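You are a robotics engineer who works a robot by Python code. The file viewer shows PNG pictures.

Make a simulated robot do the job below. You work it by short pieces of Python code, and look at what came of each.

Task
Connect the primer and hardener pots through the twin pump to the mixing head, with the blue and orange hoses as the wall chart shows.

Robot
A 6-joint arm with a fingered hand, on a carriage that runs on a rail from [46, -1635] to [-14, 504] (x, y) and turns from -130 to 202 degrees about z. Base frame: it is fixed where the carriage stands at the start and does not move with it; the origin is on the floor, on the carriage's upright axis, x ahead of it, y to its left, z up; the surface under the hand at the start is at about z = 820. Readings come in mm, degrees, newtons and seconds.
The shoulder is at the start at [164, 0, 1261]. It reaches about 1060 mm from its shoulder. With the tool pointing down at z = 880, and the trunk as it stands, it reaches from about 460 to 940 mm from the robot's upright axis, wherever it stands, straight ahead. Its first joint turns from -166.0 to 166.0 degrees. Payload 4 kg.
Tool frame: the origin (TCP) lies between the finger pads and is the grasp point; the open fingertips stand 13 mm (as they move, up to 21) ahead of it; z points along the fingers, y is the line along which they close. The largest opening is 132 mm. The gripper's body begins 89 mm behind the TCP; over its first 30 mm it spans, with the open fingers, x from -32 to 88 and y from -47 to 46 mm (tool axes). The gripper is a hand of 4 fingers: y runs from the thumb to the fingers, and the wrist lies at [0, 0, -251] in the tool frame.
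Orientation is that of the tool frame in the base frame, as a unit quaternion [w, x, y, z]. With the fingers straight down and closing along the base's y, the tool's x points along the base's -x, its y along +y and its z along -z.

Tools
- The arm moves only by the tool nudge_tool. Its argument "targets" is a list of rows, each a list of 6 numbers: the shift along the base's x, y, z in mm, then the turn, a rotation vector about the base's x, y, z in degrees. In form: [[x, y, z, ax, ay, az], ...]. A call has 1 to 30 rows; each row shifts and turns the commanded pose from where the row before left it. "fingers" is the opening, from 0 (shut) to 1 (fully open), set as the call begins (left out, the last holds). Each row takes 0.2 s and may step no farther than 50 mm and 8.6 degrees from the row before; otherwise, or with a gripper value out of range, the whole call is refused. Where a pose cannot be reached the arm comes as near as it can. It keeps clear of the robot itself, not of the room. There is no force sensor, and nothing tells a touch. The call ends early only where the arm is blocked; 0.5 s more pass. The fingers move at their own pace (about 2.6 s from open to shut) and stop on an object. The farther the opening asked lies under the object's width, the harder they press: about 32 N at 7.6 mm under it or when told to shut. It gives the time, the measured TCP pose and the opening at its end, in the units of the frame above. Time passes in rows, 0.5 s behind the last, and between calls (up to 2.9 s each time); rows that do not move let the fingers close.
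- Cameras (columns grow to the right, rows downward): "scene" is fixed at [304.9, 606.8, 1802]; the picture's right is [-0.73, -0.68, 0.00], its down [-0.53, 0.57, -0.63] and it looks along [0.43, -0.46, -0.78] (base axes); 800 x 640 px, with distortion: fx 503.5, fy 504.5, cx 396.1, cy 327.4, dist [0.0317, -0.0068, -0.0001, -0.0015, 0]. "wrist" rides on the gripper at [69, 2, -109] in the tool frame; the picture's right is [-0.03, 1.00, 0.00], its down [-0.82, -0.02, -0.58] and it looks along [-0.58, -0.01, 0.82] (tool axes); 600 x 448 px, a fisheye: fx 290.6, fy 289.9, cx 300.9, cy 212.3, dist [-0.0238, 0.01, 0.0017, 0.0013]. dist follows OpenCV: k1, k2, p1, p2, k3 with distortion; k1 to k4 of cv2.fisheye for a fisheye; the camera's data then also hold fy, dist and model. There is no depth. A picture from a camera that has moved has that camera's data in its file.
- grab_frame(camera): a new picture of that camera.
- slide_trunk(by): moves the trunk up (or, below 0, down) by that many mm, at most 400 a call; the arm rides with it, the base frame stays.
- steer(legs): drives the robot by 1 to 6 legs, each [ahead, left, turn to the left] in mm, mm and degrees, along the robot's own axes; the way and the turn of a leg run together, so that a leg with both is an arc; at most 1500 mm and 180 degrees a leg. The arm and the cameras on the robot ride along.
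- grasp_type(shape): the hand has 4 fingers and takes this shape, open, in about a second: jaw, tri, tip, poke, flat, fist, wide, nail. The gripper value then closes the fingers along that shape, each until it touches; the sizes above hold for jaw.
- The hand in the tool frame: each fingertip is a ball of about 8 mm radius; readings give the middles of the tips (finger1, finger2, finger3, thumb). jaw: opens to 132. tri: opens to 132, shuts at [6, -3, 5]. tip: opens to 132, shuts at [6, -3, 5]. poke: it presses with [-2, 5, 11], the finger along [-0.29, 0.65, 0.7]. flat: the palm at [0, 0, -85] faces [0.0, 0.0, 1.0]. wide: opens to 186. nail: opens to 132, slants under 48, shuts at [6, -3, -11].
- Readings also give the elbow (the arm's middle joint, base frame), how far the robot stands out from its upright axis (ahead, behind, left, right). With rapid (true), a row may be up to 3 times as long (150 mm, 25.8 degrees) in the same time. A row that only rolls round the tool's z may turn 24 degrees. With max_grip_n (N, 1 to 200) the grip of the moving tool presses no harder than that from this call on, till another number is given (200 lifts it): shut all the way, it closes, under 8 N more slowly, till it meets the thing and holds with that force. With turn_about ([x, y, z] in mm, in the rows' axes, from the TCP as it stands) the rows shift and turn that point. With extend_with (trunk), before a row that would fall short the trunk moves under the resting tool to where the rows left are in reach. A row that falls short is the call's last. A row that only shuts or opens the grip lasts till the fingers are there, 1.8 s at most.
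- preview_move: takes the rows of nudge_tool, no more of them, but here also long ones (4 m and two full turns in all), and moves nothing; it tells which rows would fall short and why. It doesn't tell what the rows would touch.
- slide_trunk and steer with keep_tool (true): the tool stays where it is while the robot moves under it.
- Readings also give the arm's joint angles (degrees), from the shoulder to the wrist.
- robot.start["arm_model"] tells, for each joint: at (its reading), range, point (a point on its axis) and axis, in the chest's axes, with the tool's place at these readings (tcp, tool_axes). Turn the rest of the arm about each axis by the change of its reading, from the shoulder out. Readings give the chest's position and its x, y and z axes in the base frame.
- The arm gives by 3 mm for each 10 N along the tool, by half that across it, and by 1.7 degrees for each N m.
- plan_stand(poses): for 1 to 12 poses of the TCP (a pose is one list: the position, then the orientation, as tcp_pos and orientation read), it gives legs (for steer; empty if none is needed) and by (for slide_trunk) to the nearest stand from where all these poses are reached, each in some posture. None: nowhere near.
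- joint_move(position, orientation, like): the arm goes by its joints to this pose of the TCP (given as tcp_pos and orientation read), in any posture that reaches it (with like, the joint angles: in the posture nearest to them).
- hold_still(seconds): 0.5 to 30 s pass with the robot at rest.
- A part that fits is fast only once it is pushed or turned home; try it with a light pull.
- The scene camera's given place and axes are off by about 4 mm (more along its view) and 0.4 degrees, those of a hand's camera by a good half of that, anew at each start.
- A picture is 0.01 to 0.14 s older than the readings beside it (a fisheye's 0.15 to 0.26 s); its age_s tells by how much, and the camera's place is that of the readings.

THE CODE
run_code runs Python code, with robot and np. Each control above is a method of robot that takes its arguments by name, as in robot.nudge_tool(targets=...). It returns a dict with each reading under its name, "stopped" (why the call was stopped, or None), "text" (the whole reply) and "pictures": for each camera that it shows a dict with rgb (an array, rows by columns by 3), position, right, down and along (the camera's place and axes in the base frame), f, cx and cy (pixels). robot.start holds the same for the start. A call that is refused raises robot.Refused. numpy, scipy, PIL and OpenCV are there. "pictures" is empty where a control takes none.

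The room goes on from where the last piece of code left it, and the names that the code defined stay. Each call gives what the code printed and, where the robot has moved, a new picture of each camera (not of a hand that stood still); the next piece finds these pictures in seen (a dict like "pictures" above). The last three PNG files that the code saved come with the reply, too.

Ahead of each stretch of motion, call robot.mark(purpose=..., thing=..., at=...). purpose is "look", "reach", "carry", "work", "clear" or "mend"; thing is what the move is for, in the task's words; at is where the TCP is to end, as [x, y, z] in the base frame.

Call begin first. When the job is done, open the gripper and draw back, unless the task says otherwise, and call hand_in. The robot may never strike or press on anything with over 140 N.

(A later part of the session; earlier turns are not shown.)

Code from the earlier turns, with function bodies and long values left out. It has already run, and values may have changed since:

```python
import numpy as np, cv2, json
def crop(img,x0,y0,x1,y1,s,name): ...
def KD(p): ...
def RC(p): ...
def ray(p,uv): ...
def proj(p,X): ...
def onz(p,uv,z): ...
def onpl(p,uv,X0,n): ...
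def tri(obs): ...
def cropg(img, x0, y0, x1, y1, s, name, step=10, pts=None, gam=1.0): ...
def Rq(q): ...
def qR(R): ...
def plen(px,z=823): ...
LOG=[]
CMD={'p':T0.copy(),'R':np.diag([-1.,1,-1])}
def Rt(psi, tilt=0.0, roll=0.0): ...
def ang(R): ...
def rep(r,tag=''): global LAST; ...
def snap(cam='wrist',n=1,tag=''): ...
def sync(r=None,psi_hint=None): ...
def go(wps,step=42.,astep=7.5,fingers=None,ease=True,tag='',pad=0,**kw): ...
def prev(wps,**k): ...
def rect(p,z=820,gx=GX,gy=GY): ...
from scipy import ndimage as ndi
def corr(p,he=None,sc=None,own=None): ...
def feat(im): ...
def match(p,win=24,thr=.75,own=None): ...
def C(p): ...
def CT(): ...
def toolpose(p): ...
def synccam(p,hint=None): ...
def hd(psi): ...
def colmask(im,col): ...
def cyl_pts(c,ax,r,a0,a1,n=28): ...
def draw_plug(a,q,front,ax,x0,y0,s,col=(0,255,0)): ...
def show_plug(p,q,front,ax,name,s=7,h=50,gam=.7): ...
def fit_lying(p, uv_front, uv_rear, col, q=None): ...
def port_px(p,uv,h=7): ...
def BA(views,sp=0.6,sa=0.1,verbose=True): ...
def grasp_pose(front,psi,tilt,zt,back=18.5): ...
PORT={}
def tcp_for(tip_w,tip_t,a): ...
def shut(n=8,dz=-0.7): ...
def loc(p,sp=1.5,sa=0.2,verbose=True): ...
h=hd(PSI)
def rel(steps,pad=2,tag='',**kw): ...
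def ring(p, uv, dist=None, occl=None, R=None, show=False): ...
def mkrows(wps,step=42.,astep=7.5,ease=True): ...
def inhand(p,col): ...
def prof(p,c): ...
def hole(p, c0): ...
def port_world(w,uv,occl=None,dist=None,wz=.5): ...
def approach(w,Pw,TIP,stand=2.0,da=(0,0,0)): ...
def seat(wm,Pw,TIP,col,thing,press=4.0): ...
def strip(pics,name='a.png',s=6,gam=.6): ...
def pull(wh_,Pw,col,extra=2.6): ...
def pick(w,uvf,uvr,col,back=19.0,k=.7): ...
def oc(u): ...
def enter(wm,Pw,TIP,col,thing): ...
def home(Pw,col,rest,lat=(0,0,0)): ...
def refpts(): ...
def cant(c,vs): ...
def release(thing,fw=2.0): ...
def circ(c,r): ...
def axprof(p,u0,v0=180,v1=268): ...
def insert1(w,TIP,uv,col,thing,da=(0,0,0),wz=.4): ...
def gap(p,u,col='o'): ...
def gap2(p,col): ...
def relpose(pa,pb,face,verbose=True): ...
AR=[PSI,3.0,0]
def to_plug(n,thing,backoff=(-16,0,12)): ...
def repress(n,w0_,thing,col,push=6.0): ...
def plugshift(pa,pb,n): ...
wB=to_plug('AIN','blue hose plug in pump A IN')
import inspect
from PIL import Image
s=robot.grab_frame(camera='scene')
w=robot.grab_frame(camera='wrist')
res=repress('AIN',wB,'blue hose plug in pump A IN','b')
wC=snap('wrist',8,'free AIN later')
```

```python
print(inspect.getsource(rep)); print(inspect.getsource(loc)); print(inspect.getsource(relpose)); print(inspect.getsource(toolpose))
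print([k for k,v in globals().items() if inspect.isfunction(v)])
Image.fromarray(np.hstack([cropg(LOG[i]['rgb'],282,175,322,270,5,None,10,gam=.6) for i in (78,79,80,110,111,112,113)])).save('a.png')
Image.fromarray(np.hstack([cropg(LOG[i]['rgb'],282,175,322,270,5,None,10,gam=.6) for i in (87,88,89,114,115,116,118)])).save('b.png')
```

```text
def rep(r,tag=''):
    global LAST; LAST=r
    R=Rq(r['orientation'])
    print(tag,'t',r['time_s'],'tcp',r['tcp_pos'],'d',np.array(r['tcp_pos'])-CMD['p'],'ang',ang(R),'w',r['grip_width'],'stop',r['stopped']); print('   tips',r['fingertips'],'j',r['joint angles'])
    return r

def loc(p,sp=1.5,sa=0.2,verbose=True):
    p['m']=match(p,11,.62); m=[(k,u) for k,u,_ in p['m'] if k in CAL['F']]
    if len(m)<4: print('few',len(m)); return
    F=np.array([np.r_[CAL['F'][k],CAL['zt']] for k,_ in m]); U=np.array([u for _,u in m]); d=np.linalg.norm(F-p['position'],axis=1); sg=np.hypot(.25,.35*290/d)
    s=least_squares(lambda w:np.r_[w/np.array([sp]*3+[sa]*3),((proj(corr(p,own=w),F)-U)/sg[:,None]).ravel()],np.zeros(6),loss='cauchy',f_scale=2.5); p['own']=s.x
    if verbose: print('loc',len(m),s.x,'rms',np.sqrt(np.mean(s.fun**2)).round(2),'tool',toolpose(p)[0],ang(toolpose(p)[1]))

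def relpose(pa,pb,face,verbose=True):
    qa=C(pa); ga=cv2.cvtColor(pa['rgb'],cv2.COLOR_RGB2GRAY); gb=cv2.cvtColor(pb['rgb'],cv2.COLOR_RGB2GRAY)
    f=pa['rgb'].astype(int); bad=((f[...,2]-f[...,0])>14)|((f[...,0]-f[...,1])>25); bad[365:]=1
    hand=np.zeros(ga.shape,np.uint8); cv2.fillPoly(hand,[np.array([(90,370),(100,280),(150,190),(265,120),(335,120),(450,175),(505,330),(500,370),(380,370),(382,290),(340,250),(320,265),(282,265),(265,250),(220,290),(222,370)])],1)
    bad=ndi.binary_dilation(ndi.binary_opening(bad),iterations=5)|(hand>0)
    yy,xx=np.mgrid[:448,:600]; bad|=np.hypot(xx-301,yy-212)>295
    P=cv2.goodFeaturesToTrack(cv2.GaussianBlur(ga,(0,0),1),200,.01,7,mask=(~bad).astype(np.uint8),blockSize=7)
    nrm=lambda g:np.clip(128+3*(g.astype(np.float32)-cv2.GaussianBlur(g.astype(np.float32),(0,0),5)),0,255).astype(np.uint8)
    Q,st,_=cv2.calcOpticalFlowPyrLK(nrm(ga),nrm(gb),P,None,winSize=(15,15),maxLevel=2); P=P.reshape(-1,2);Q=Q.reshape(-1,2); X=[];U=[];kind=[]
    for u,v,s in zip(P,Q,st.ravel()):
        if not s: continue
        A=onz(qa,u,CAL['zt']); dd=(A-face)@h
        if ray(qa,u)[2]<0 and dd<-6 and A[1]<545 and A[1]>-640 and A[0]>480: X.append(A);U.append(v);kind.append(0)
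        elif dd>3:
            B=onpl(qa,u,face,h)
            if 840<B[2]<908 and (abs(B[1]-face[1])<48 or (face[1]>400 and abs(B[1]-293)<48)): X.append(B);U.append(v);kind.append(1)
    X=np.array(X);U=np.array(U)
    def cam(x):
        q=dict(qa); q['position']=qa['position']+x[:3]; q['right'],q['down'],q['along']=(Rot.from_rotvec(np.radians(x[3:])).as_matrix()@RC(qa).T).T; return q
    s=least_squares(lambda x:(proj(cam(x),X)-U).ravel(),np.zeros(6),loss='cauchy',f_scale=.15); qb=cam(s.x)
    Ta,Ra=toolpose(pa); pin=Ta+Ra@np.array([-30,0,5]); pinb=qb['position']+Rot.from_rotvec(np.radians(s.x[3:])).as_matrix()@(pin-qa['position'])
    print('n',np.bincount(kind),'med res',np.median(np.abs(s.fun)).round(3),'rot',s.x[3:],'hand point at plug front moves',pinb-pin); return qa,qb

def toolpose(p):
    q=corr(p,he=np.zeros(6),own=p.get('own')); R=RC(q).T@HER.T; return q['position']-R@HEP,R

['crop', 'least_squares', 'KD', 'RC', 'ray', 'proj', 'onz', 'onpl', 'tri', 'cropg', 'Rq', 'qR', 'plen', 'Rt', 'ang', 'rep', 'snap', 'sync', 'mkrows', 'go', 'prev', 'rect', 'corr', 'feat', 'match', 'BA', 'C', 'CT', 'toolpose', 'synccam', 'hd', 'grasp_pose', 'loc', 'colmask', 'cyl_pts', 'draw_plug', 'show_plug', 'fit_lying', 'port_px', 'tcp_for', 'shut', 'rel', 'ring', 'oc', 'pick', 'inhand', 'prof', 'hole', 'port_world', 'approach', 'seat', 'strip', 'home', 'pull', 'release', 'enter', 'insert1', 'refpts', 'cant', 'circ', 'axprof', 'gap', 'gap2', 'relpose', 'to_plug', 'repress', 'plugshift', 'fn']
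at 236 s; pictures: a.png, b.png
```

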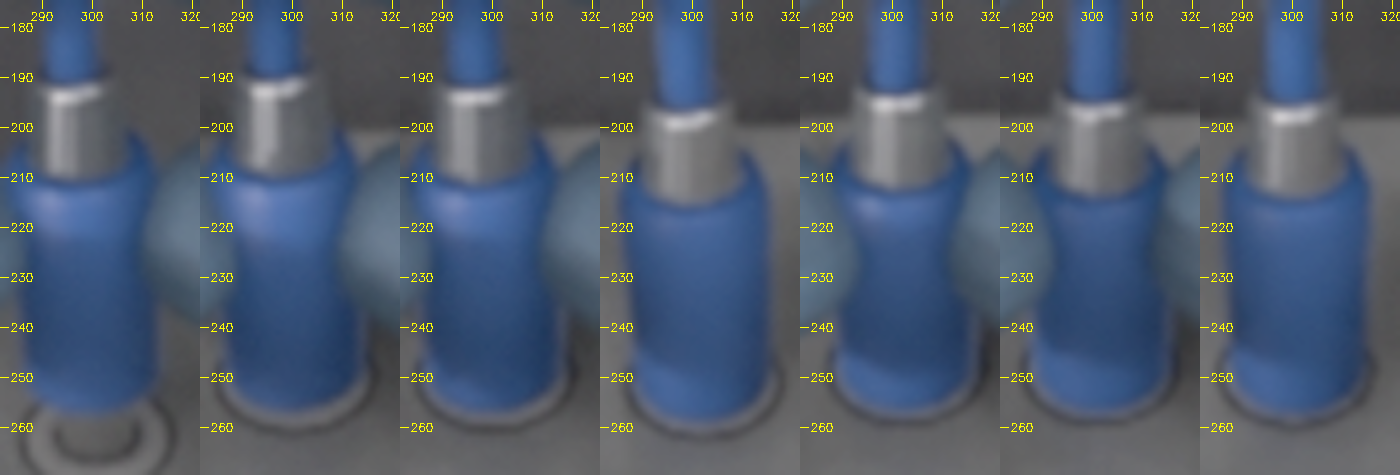

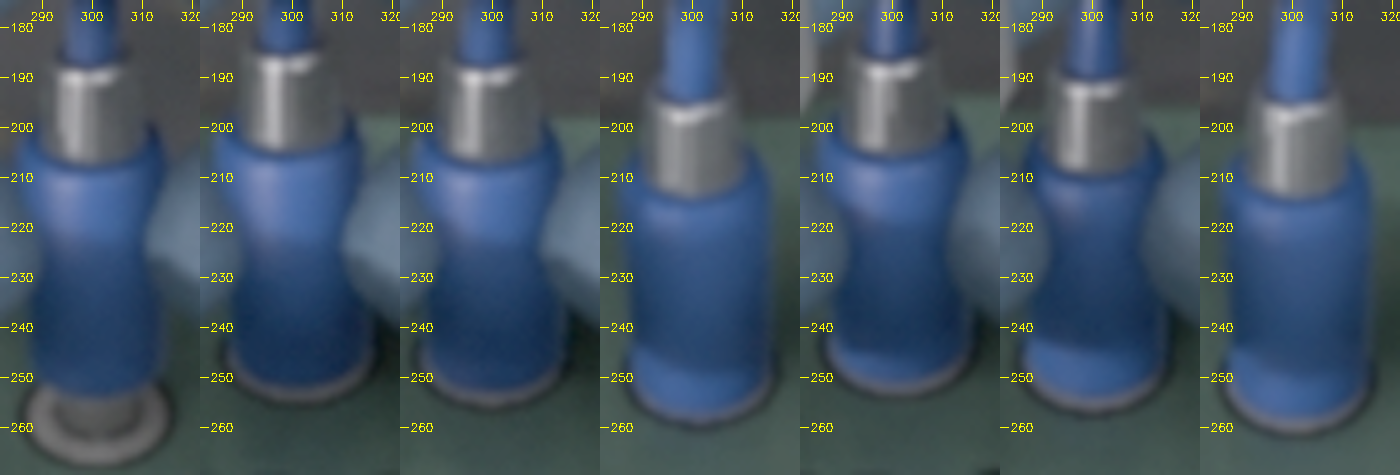

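```python
r=robot.hold_still(seconds=6); rep(r,'wait')
wD=snap('wrist',8,'free AIN waited'); print(gap2(wD,'b')); plugshift(wB,wD,'AIN'); plugshift(wC,wD,'AIN')
Image.fromarray(np.hstack([cropg(x['rgb'],278,185,326,272,9,None,10,gam=.55) for x in (wB,wC,wD)])).save('a.png')
```

```text
wait t 242.0 tcp [823.5, 87.5, 875.5] d [-0.48 -0.04 -0.55] ang [ 1.6   3.09 -0.04] w 27.6 stop None
   tips [[18.0, 20.4, 4.5], [-18.4, 21.5, 4.8], [-18.0, -22.0, 4.8], [18.1, -20.5, 4.9]] j [-16.0, 31.0, 0.0, 107.8, -1.2, 38.2, -74.2]
front 258.5 rim-front 3.5 edge-front 2.1 edge-junc 47.3
n [56 15] med res 0.046 rot [ 0.01 -0.01  0.01] hand point at plug front moves [-0.36  0.24 -0.87]
advance (mm) at front, junction, ferrule end [-0.7, -1.08, -0.99]
n [57 15] med res 0.032 rot [0.01 0.05 0.  ] hand point at plug front moves [ 0.02 -0.17  0.02]
advance (mm) at front, junction, ferrule end [-0.08, 0.0, 0.11]
at 242 s; pictures: scene, wrist, a.png
```

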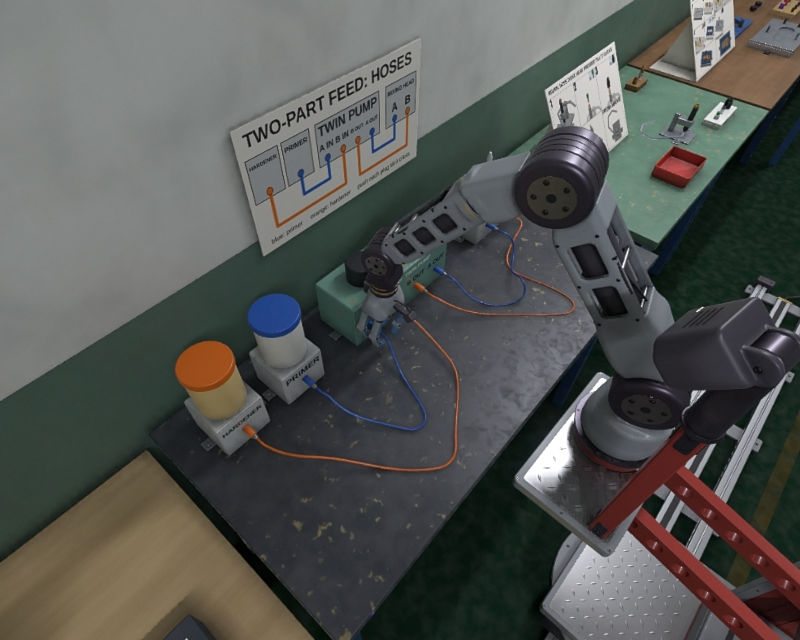

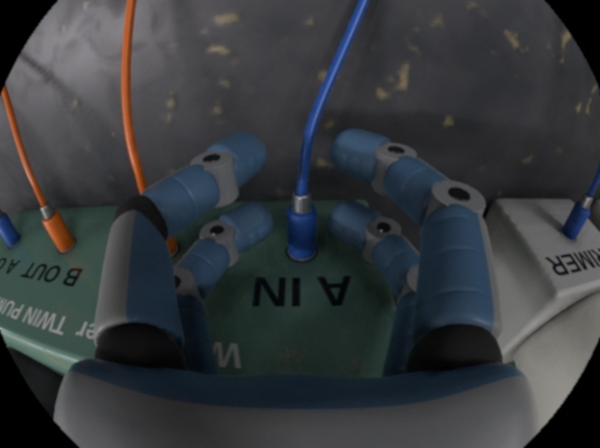

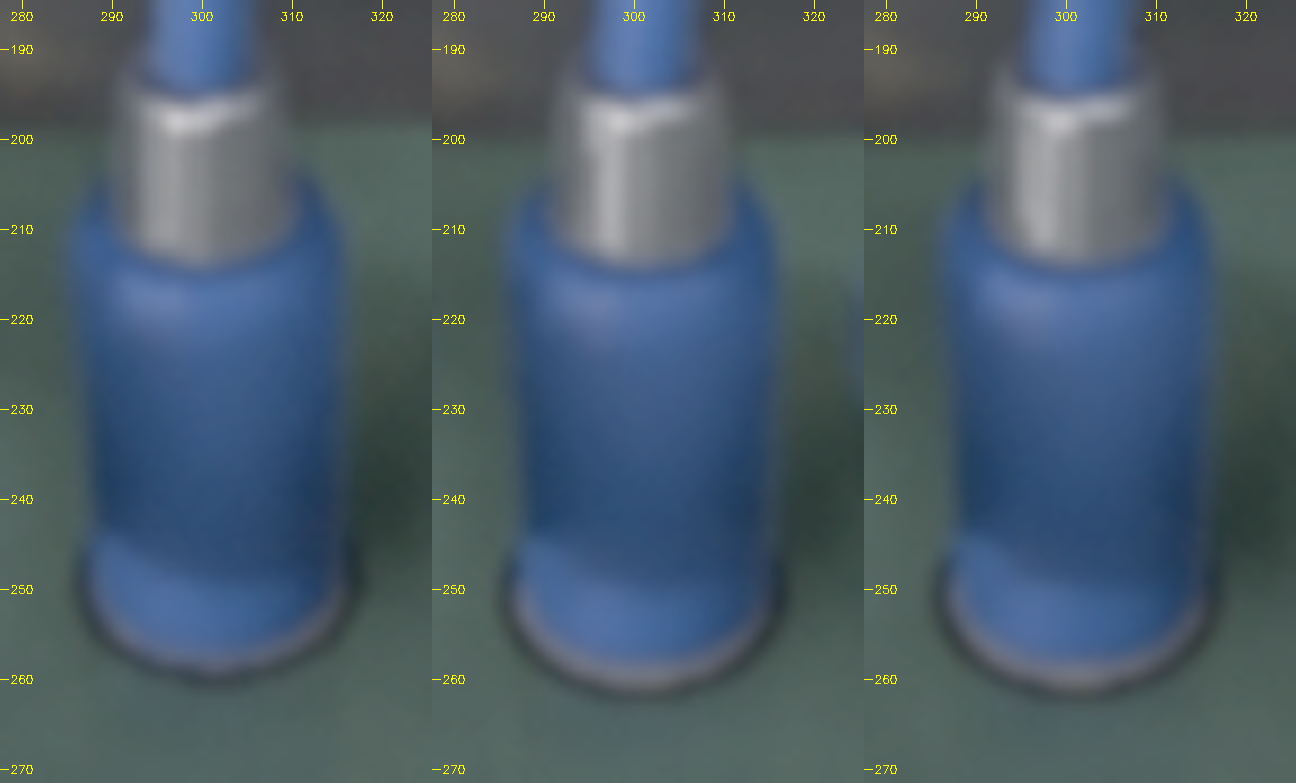

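```python
thing='blue hose plug in pump A IN'
robot.mark(purpose='work',thing=thing,at=[round(x) for x in CMD['p']+4*h])
rel([[0,0,-1.3]],pad=0,fingers=0.12,max_grip_n=28,tag='down')
r=robot.nudge_tool(targets=[[0]*6],fingers=0.0,max_grip_n=28); rep(r,'grip')
rel([2.3*h+[0,0,0.15]]*3,pad=3,tag='press')
wE=snap('wrist',6,'press2 AIN'); print('pressed',gap2(wE,'b')); relpose(wD,wE,PORT['AIN'])
Image.fromarray(np.hstack([cropg(x['rgb'],278,180,326,272,7,None,10,gam=.55) for x in (wB,res[0],wD,wE)])).save('a.png')
```

```text
down t 242.7 tcp [822.5, 87.9, 874.0] d [-1.48  0.36 -0.75] ang [ 1.6   3.09 -0.04] w 19.1 stop None
   tips [[18.3, 14.9, 4.1], [-18.2, 15.2, 4.6], [-17.7, -15.4, 4.0], [17.4, -15.4, 4.0]] j [-16.0, 31.1, 0.0, 107.9, -1.2, 38.0, -74.2]
grip t 244.1 tcp [822.6, 87.8, 874.3] d [-1.38  0.26 -0.45] ang [ 1.6   3.09 -0.04] w 0.0 stop None
   tips [[17.0, 9.3, 6.4], [-18.1, 14.1, 5.2], [-18.2, -13.8, 4.5], [18.4, -5.3, 7.4]] j [-16.0, 31.1, 0.0, 107.8, -1.2, 38.1, -74.2]
press t 245.6 tcp [824.8, 86.6, 873.5] d [-6.08 -1.14 -1.7 ] ang [ 1.83  2.52 -0.04] w 0.0 stop None
   tips [[18.2, 4.6, 4.8], [-17.7, 12.2, 4.0], [-18.0, -10.8, 4.0], [18.2, -1.7, 4.8]] j [-15.8, 31.5, 0.0, 107.2, -1.1, 38.8, -74.5]
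pressed front 260.1 rim-front 2.4 edge-front 1.1 edge-junc 61.1
n [50 16] med res 0.037 rot [-0.09  0.47  0.1 ] hand point at plug front moves [ 1.08 -0.46 -1.47]
at 246 s; pictures: scene, wrist, a.png
```

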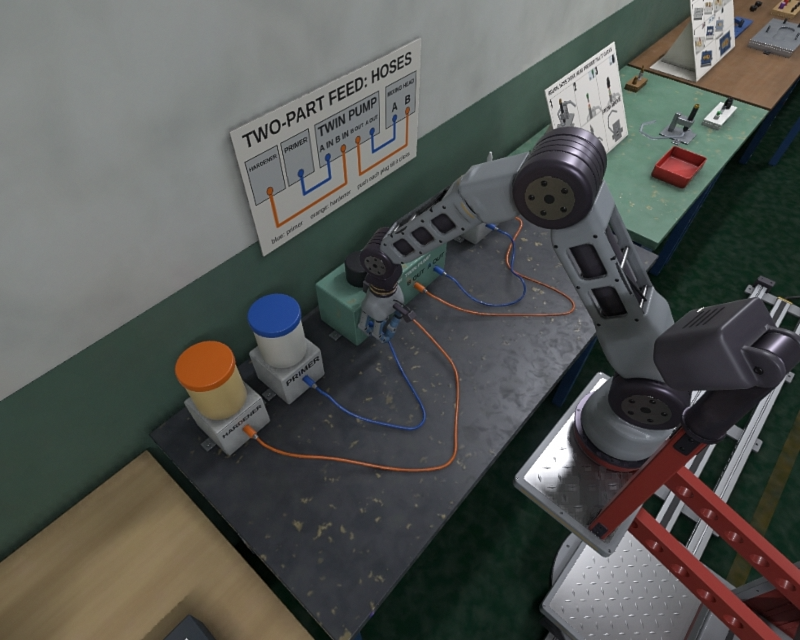

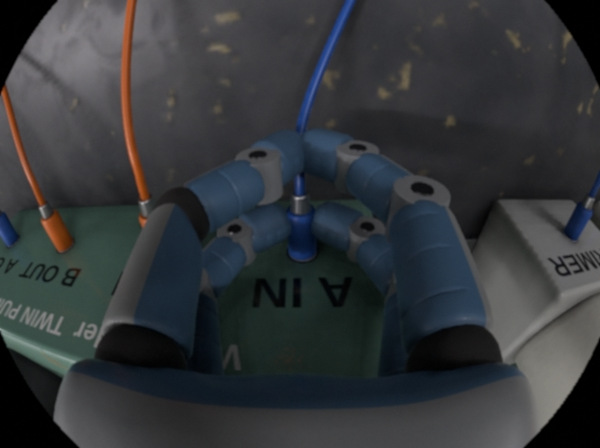

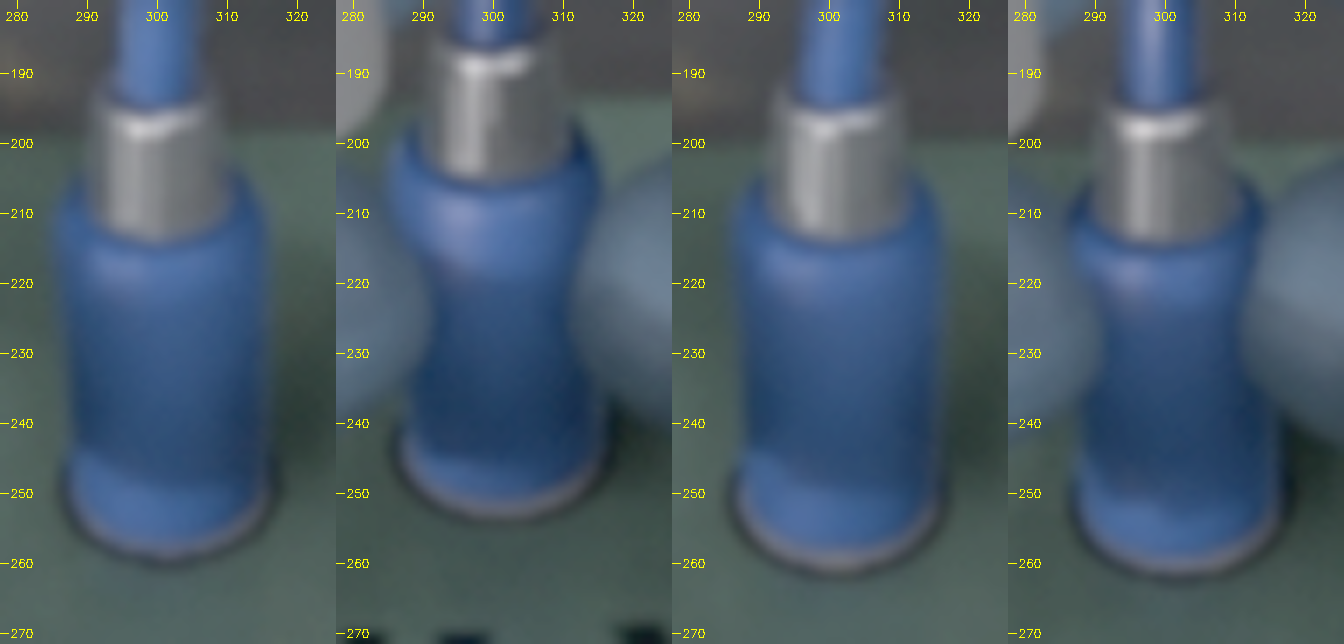

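```python
robot.mark(purpose='clear',thing=thing,at=[round(x) for x in CMD['p']+[-30,0,60]])
rel([-3.0*h,[0,0,0],[0,0,0],-1.5*h],pad=2,fingers=0.2,tag='open')
wF=snap('wrist',6,'free2 AIN'); print('free',gap2(wF,'b')); plugshift(wB,wF,'AIN')
Image.fromarray(np.hstack([cropg(x['rgb'],278,180,326,272,7,None,10,gam=.55) for x in (wB,wD,wE,wF)])).save('a.png')
Image.fromarray(np.hstack([cropg(wF['rgb'],0,190,100,270,7,None,10,gam=.6),cropg(wF['rgb'],540,180,600,260,7,None,10,gam=.6)])).save('b.png')
```

```text
open t 246.9 tcp [826.2, 85.9, 875.9] d [-0.18 -1.71  0.7 ] ang [1.72 3.09 0.07] w 25.8 stop None
   tips [[18.3, 21.8, 4.8], [-18.1, 21.5, 4.4], [-18.5, -22.2, 5.4], [18.0, -19.6, 5.7]] j [-15.8, 31.2, 0.0, 107.4, -1.2, 38.3, -74.3]
free front 256.5 rim-front 2.2 edge-front 0.8 edge-junc 46.2
n [57 15] med res 0.062 rot [-0.01 -0.04  0.  ] hand point at plug front moves [ 2.07 -0.45 -0.96]
advance (mm) at front, junction, ferrule end [0.08, -0.06, -0.22]
at 247 s; pictures: scene, wrist, a.png, b.png
```

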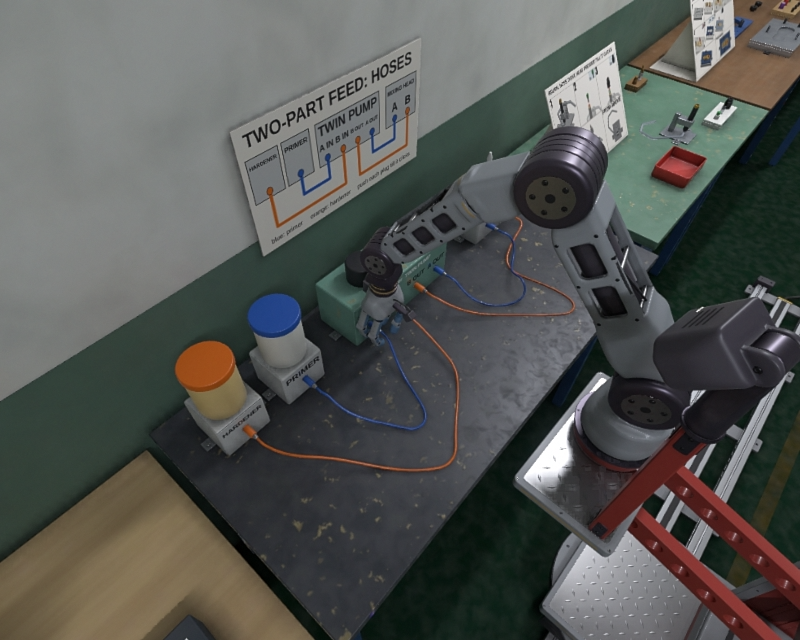

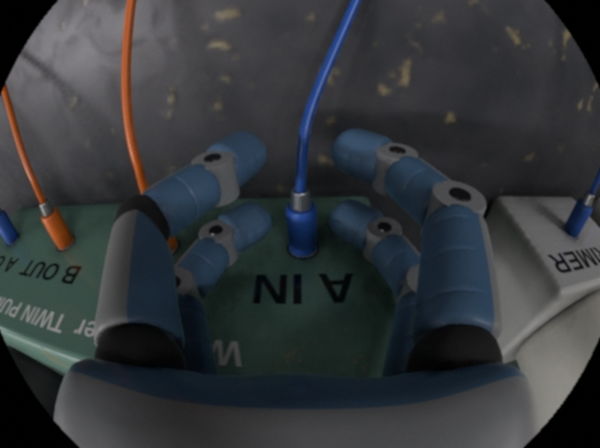

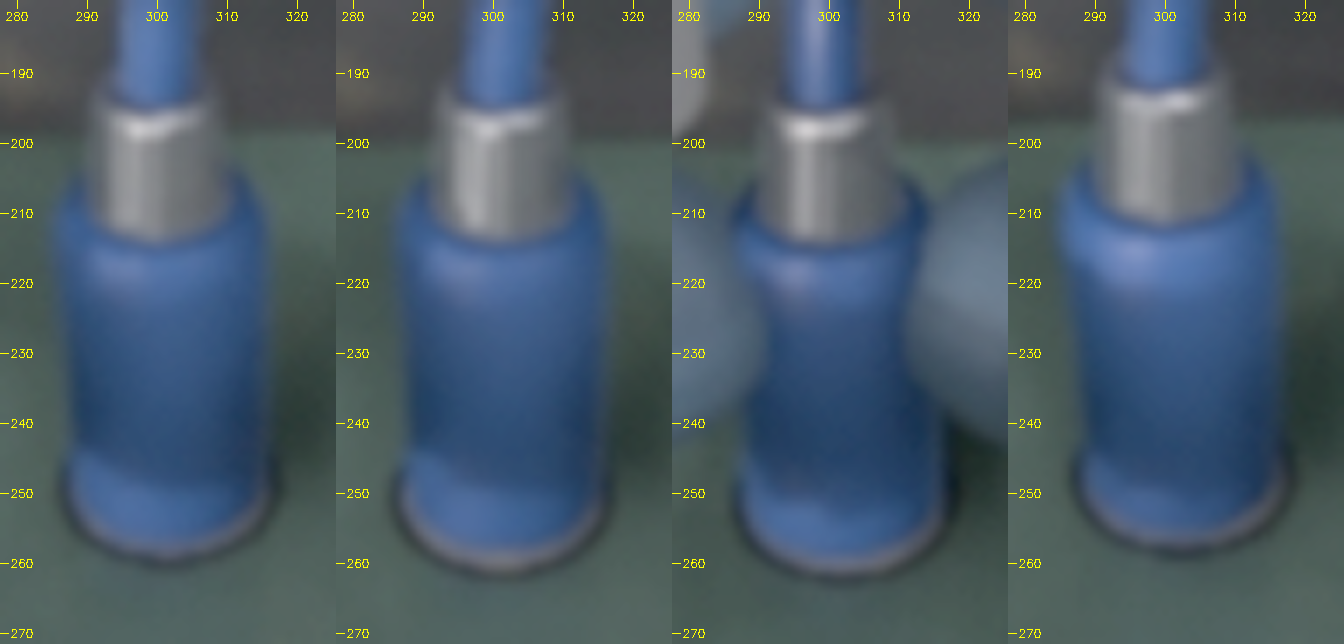

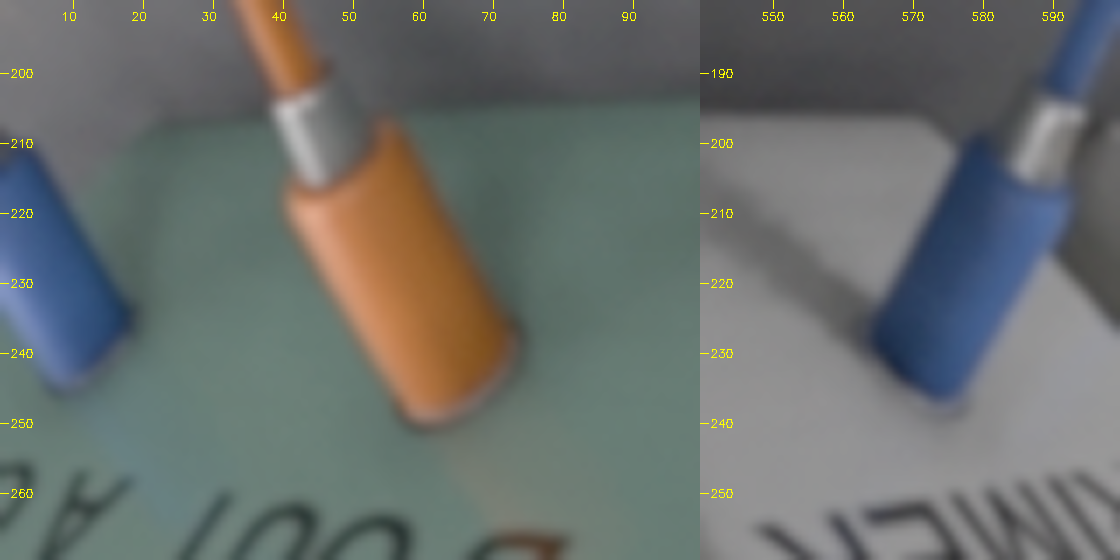

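```python
VP={n:PORT[n]+np.array([-52,-1.2,33.]) for n in PORT}
V={}
robot.mark(purpose='clear',thing='blue hose plug in pump A IN',at=[round(x) for x in VP['AIN']])
go([(VP['AIN'],AR)],step=18,astep=5,pad=2,tag='off AIN'); V['AIN']=snap('wrist',8,'view AIN')
robot.mark(purpose='look',thing='orange hose plug in pump B IN',at=[round(x) for x in VP['BIN']])
go([(VP['BIN'],AR)],step=32,astep=5,pad=2,tag='over BIN'); V['BIN']=snap('wrist',8,'view BIN')
Image.fromarray(np.hstack([cropg(V[n]['rgb'],278,180,326,260,9,None,10,gam=.55) for n in V])).save('a.png')
```

```text
off AIN t 248.4 tcp [809.9, 86.4, 903.3] d [-0.3 -0.3 -0.7] ang [1.72 3.09 0.07] w 25.8 stop None
   tips [[18.3, 21.8, 4.8], [-18.1, 21.5, 4.4], [-17.2, -21.5, 5.1], [18.0, -19.6, 5.7]] j [-16.3, 27.1, 0.0, 109.3, -1.2, 40.5, -73.9]
over BIN t 250.1 tcp [812.2, 5.9, 903.7] d [-0.4 -0.9 -0.1] ang [1.72 3.09 0.07] w 25.8 stop None
   tips [[18.3, 21.8, 4.8], [-18.1, 21.5, 4.4], [-17.2, -21.5, 5.1], [18.0, -19.6, 5.7]] j [-7.4, 25.6, 0.0, 112.0, -0.5, 39.3, -83.3]
at 250 s; pictures: scene, wrist, a.png
```

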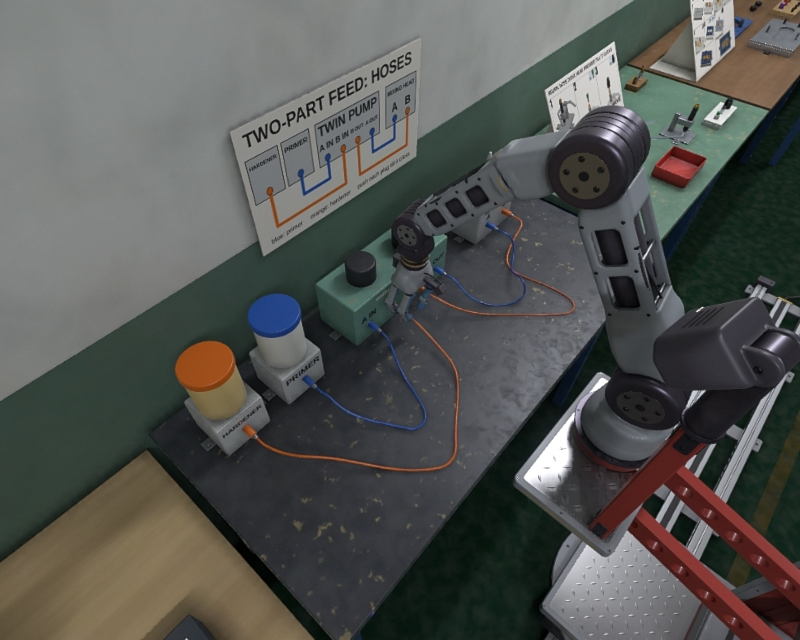

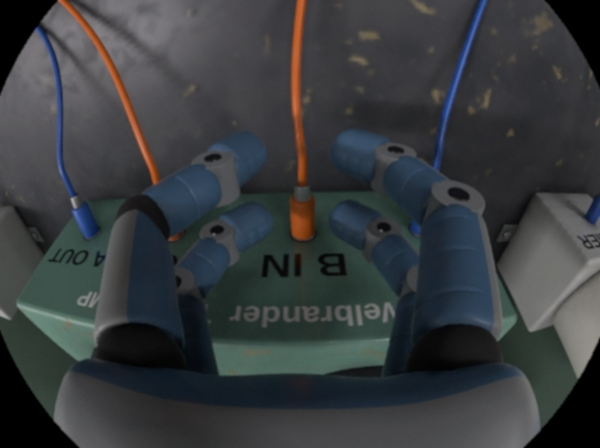

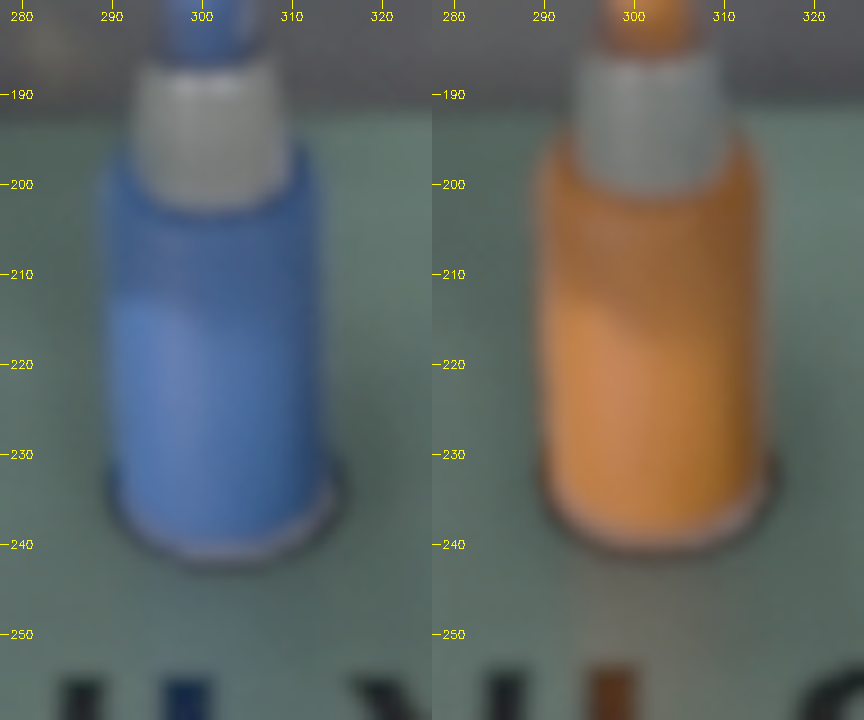

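```python
def seatm(p,col,u=302):
    im=p['rgb'].astype(np.float32); vs=np.arange(175,255,.05)
    M=(im[...,0]-im[...,2])*(1 if col=='o' else -1)
    row=M[225:231,280:324].mean(0); xs=np.arange(280,324); u=xs[row>.45*row.max()].mean()
    f=lambda A:np.mean([ndi.map_coordinates(A,[vs,np.full_like(vs,u+du)],order=3) for du in (-2,-1,0,1,2)],0)
    Y=f(im@np.array([.299,.587,.114],np.float32)); ch=f(M); Rr=f(im[...,0]); Bb=f(im[...,2])
    m=(vs>232)&(vs<248); vr=vs[m][Y[m].argmin()]
    m=(vs>vr)&(vs<vr+3); vo=vs[m][np.gradient(Y)[m].argmax()]
    m=(vs>232)&(vs<248); vf=vs[m][np.gradient(ch)[m].argmin()]
    m=(vs>196)&(vs<208); vj=vs[m][np.gradient(ch)[m].argmax()]
    m=(vs>180)&(vs<193); ve=vs[m][np.gradient(ch)[m].argmin()]
    return 'u %.1f rim %.2f outer %.2f | outer-front %.2f outer-junc %.2f outer-end %.2f'%(u,vr,vo,vo-vf,vo-vj,vo-ve)
for n,c in (('AIN','b'),('BIN','o')): print(n,seatm(V[n],c))
```

```text
AIN u 301.0 rim 242.85 outer 243.70 | outer-front 3.65 outer-junc 40.55 outer-end 56.80
BIN u 301.0 rim 241.50 outer 242.55 | outer-front 3.50 outer-junc 41.00 outer-end 56.90
at 250 s; pictures: none, as the robot has not moved
```

```python
robot.mark(purpose='look',thing='hose plugs in pump B OUT and A OUT',at=[round(x) for x in VP['AOUT']])
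for n,c in (('BOUT','o'),('AOUT','b')):
    go([(VP[n],AR)],step=34,astep=5,pad=2,tag='over '+n); V[n]=snap('wrist',8,'view '+n); print(n,seatm(V[n],c))
Image.fromarray(np.hstack([cropg(V[n]['rgb'],280,180,324,255,8,None,10,gam=.55) for n in V])).save('a.png')
```

```text
over BOUT t 252.0 tcp [813.7, -83.8, 903.2] d [-1.94 -0.92 -0.56] ang [1.72 3.09 0.07] w 25.8 stop None
   tips [[18.3, 21.8, 4.8], [-18.1, 21.5, 4.4], [-17.2, -21.5, 5.1], [18.0, -19.6, 5.7]] j [2.9, 25.4, 0.0, 112.4, 0.4, 39.1, -94.3]
BOUT u 302.0 rim 242.60 outer 243.60 | outer-front 3.80 outer-junc 40.90 outer-end 56.70
over AOUT t 253.7 tcp [817.8, -161.6, 902.0] d [ 0.1  1.1 -2. ] ang [1.72 3.09 0.07] w 25.8 stop None
   tips [[18.3, 21.8, 4.8], [-18.1, 21.5, 4.4], [-17.2, -21.5, 5.1], [18.0, -19.6, 5.7]] j [11.6, 26.6, 0.0, 110.3, 1.1, 40.1, -103.5]
AOUT u 297.5 rim 241.75 outer 242.90 | outer-front 3.40 outer-junc 40.55 outer-end 56.50
at 254 s; pictures: scene, wrist, a.png
```

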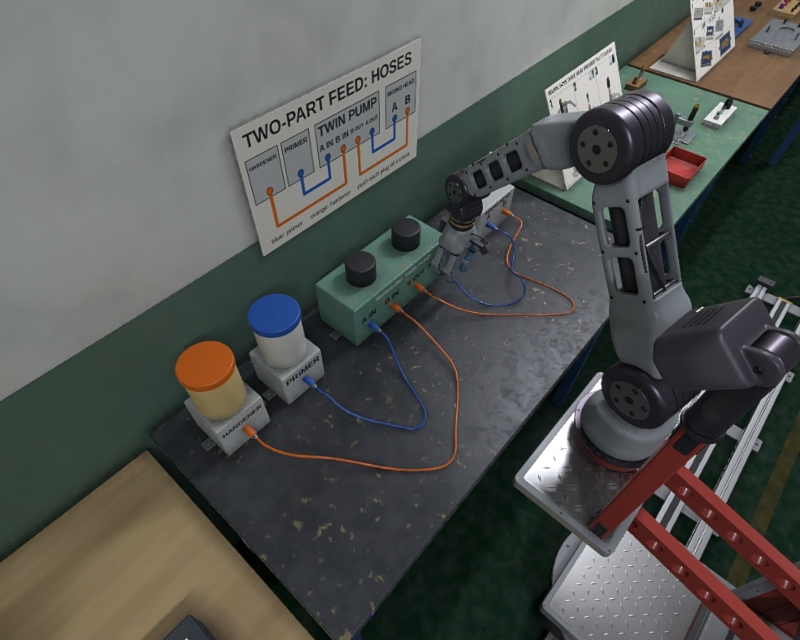

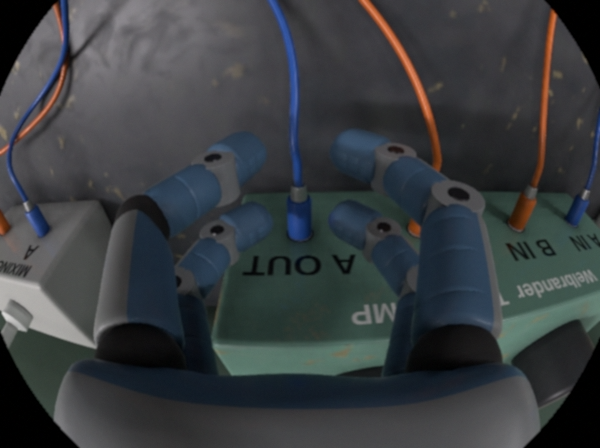

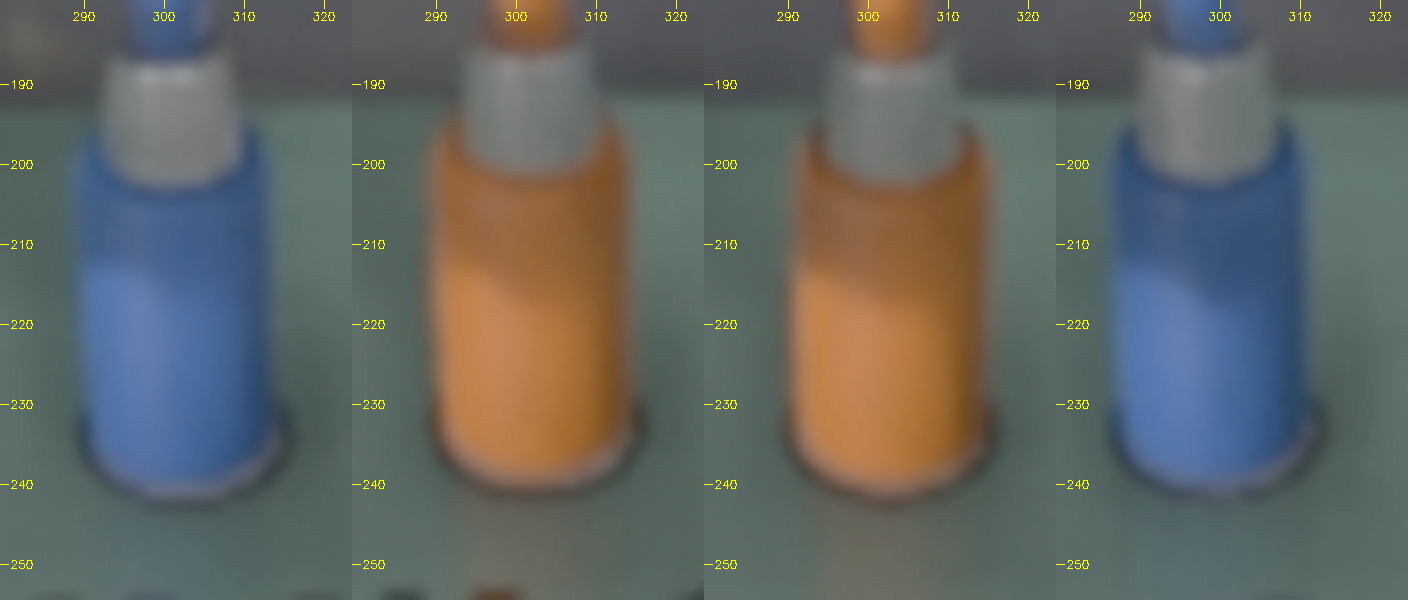

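```python
def seatm2(p,col,n):
    im=p['rgb'].astype(np.float32); vs=np.arange(175,275,.05)
    M=(im[...,0]-im[...,2])*(1 if col=='o' else -1)
    row=M[243:248,280:324].mean(0); xs=np.arange(280,324); u=xs[row>.45*row.max()].mean()
    f=lambda A,u=u:np.mean([ndi.map_coordinates(A,[vs,np.full_like(vs,u+du)],order=3) for du in (-2,-1,0,1,2)],0)
    Y=f(im@np.array([.299,.587,.114],np.float32)); ch=f(M)
    m=(vs>246)&(vs<268); vf=vs[m][np.gradient(ch)[m].argmin()]
    m=(vs>vf+.7)&(vs<vf+6); vr=vs[m][Y[m].argmin()]
    m=(vs>vr)&(vs<vr+3); vo=vs[m][np.gradient(Y)[m].argmax()]
    row=M[214:219,275:324].mean(0); xs=np.arange(275,324); u2=xs[row>.3*row.max()].mean() if 0 else u-1
    ch=f(M,u2)
    m=(vs>vf-51)&(vs<vf-40); vj=vs[m][np.gradient(ch)[m].argmax()]
    m=(vs>vj-23)&(vs<vj-14); ve=vs[m][np.gradient(ch)[m].argmin()]
    # distances along the plug, using the camera's attitude and height from the readings
    q=corr(p); z=871.
    Xo=onz(q,(u,vo),z+8.2); Xf=onz(q,(u,vf),z+6.3); Xj=onz(q,(u2,vj),z+4.2); Xe=onz(q,(u2,ve),z+3.0)
    return 'u %.1f outer %.2f | px front %.2f junc %.2f end %.2f | mm front %.2f junc %.2f end %.2f'%(u,vo,vo-vf,vo-vj,vo-ve,(Xo-Xf)@h,(Xo-Xj)@h,(Xo-Xe)@h)
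for nm,p,c,n in (('AIN home',wB,'b','AIN'),('AIN home',wF,'b','AIN'),('AIN out',wC,'b','AIN'),('AIN out',wD,'b','AIN'),('AIN pressed',wE,'b','AIN'),('AIN pulled',res[1],'b','AIN'),('AIN pull0',LOG[89],'b','AIN'),
   ('prim before',LOG[110],'b','prim'),('prim pressed',LOG[111],'b','prim'),('prim pulled',LOG[112],'b','prim'),('prim after',LOG[113],'b','prim'),
   ('hard pull',LOG[109],'o','hard'),('HA pull',LOG[69],'b','HA'),('HB pull',LOG[34],'o','HB'),('BOUT pull',LOG[46],'o','BOUT'),('AOUT pull',LOG[54],'b','AOUT'),('BIN pull',LOG[99],'o','BIN')):
    try: print('%-13s'%nm,seatm2(p,c,n))
    except Exception as e: print(nm,e)
Image.fromarray(np.hstack([cropg(x['rgb'],280,185,324,270,6,None,10,gam=.6) for x in (wB,wD,wF,LOG[110],LOG[113])])).save('a.png')
Image.fromarray(np.hstack([cropg(V['AOUT']['rgb'],0,185,70,255,8,None,10,gam=.6),cropg(V['AOUT']['rgb'],500,175,600,245,8,None,10,gam=.6)])).save('b.png')
```

```text
AIN home      u 300.5 outer 260.95 | px front 3.65 junc 46.60 end 66.05 | mm front 0.76 junc 28.07 end 38.33
AIN home      u 301.5 outer 259.65 | px front 3.55 junc 47.60 end 67.60 | mm front 0.66 junc 28.35 end 38.75
AIN out       u 300.5 outer 262.75 | px front 4.70 junc 48.35 end 67.70 | mm front 1.63 junc 29.71 end 39.98
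AIN out       u 300.5 outer 262.75 | px front 4.80 junc 48.55 end 67.85 | mm front 1.71 junc 29.85 end 40.09
AIN pressed   u 301.0 outer 263.45 | px front 4.25 junc 48.50 end 68.20 | mm front 1.21 junc 29.06 end 39.29
AIN pulled    u 299.5 outer 258.65 | px front 4.75 junc 48.90 end 68.20 | mm front 1.65 junc 29.72 end 39.87
AIN pull0     u 299.5 outer 257.65 | px front 4.80 junc 50.00 end 69.80 | mm front 1.67 junc 29.08 end 39.23
prim before   u 301.0 outer 263.20 | px front 4.55 junc 47.50 end 67.00 | mm front 1.54 junc 29.48 end 39.98
prim pressed  u 302.5 outer 259.90 | px front 3.05 junc 47.05 end 66.65 | mm front 0.32 junc 28.37 end 38.72
prim pulled   u 301.0 outer 259.80 | px front 2.95 junc 46.05 end 65.10 | mm front 0.22 junc 27.82 end 37.92
prim after    u 300.5 outer 260.95 | px front 3.70 junc 46.70 end 65.75 | mm front 0.85 junc 28.78 end 39.02
hard pull     u 303.0 outer 258.65 | px front 3.35 junc 47.65 end 66.85 | mm front 0.55 junc 28.15 end 38.10
HA pull       u 298.0 outer 257.60 | px front 2.35 junc 48.15 end 68.95 | mm front -0.19 junc 27.08 end 37.51
HB pull       u 300.0 outer 254.85 | px front 2.85 junc 48.35 end 69.15 | mm front 0.18 junc 27.64 end 38.20
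BOUT pull     u 299.0 outer 258.15 | px front 3.70 junc 48.40 end 68.70 | mm front 0.83 junc 27.87 end 38.25
AOUT pull     u 301.5 outer 256.05 | px front 3.85 junc 50.15 end 70.05 | mm front 0.94 junc 28.61 end 38.64
BIN pull      u 301.0 outer 257.70 | px front 4.30 junc 49.25 end 69.45 | mm front 1.26 junc 28.28 end 38.54
at 254 s; pictures: a.png, b.png
```

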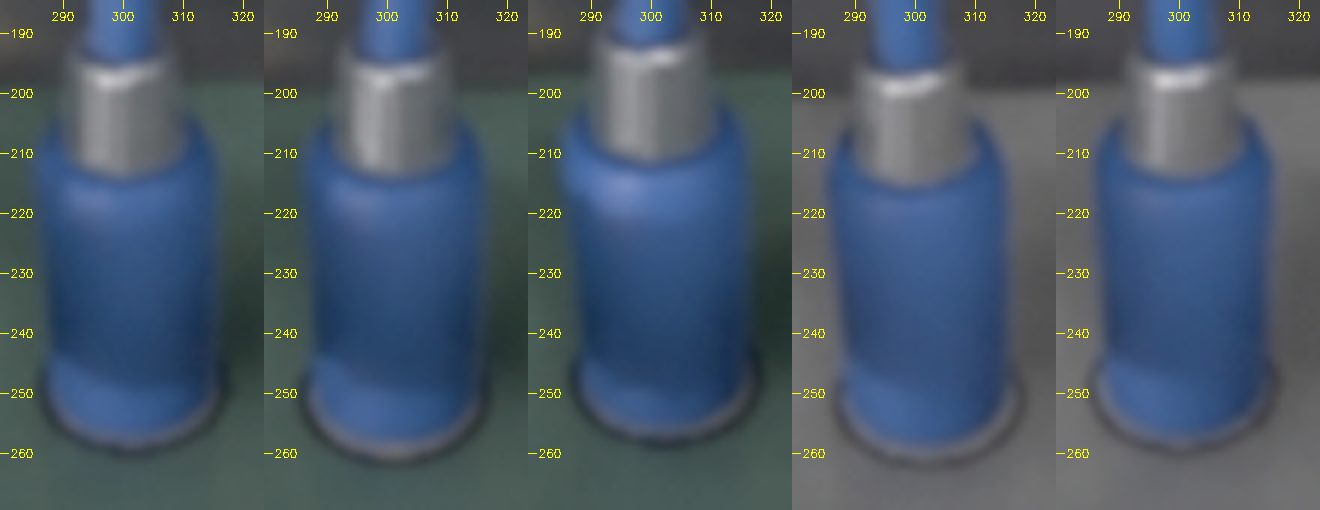

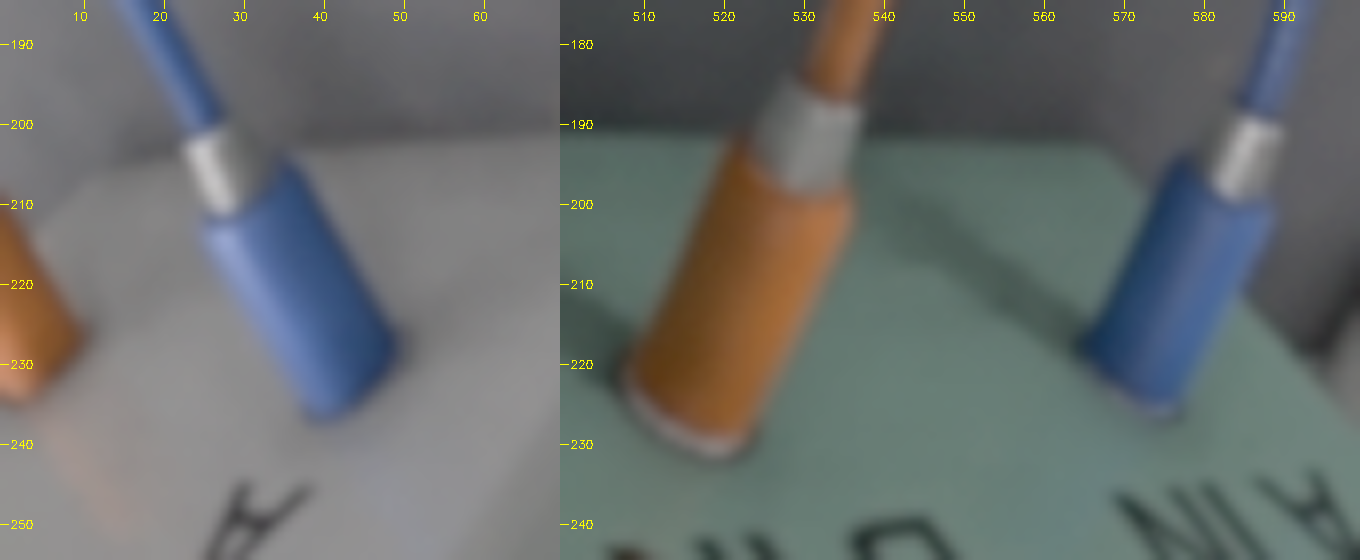

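```python
p0=CMD['p'].copy(); end=np.array([660,-130,1060.])
robot.mark(purpose='clear',thing='hoses and twin pump',at=[round(x) for x in end])
wps=[(p0+[-35,3,40],AR),(end,[2,0,0])]
prev(wps) if False else None
r=go(wps,step=40,astep=5,pad=4,fingers=1.0,tag='away')
sE=snap('scene',4,'end'); wEnd=snap('wrist',4,'end')
Image.fromarray(sE['rgb'][130:490,150:610]).resize((1380,1080),Image.LANCZOS).save('a.png')
Image.fromarray(np.hstack([cropg(wB['rgb'],550,180,600,250,7,None,10,gam=.6),cropg(wF['rgb'],550,180,600,250,7,None,10,gam=.6),cropg(LOG[113]['rgb'],510,185,580,255,7,None,10,gam=.6)])).save('b.png')
```

```text
away t 256.8 tcp [660.7, -129.7, 1060.5] d [0.7 0.3 0.5] ang [ 1.95  0.34 -0.01] w 131.1 stop None
   tips [[18.1, 74.0, 4.5], [-17.8, 74.3, 5.3], [-17.8, -74.4, 5.1], [18.8, -74.5, 5.0]] j [10.9, -3.0, 0.0, 123.1, 0.0, 59.4, -102.2]
at 257 s; pictures: scene, wrist, a.png, b.png
```

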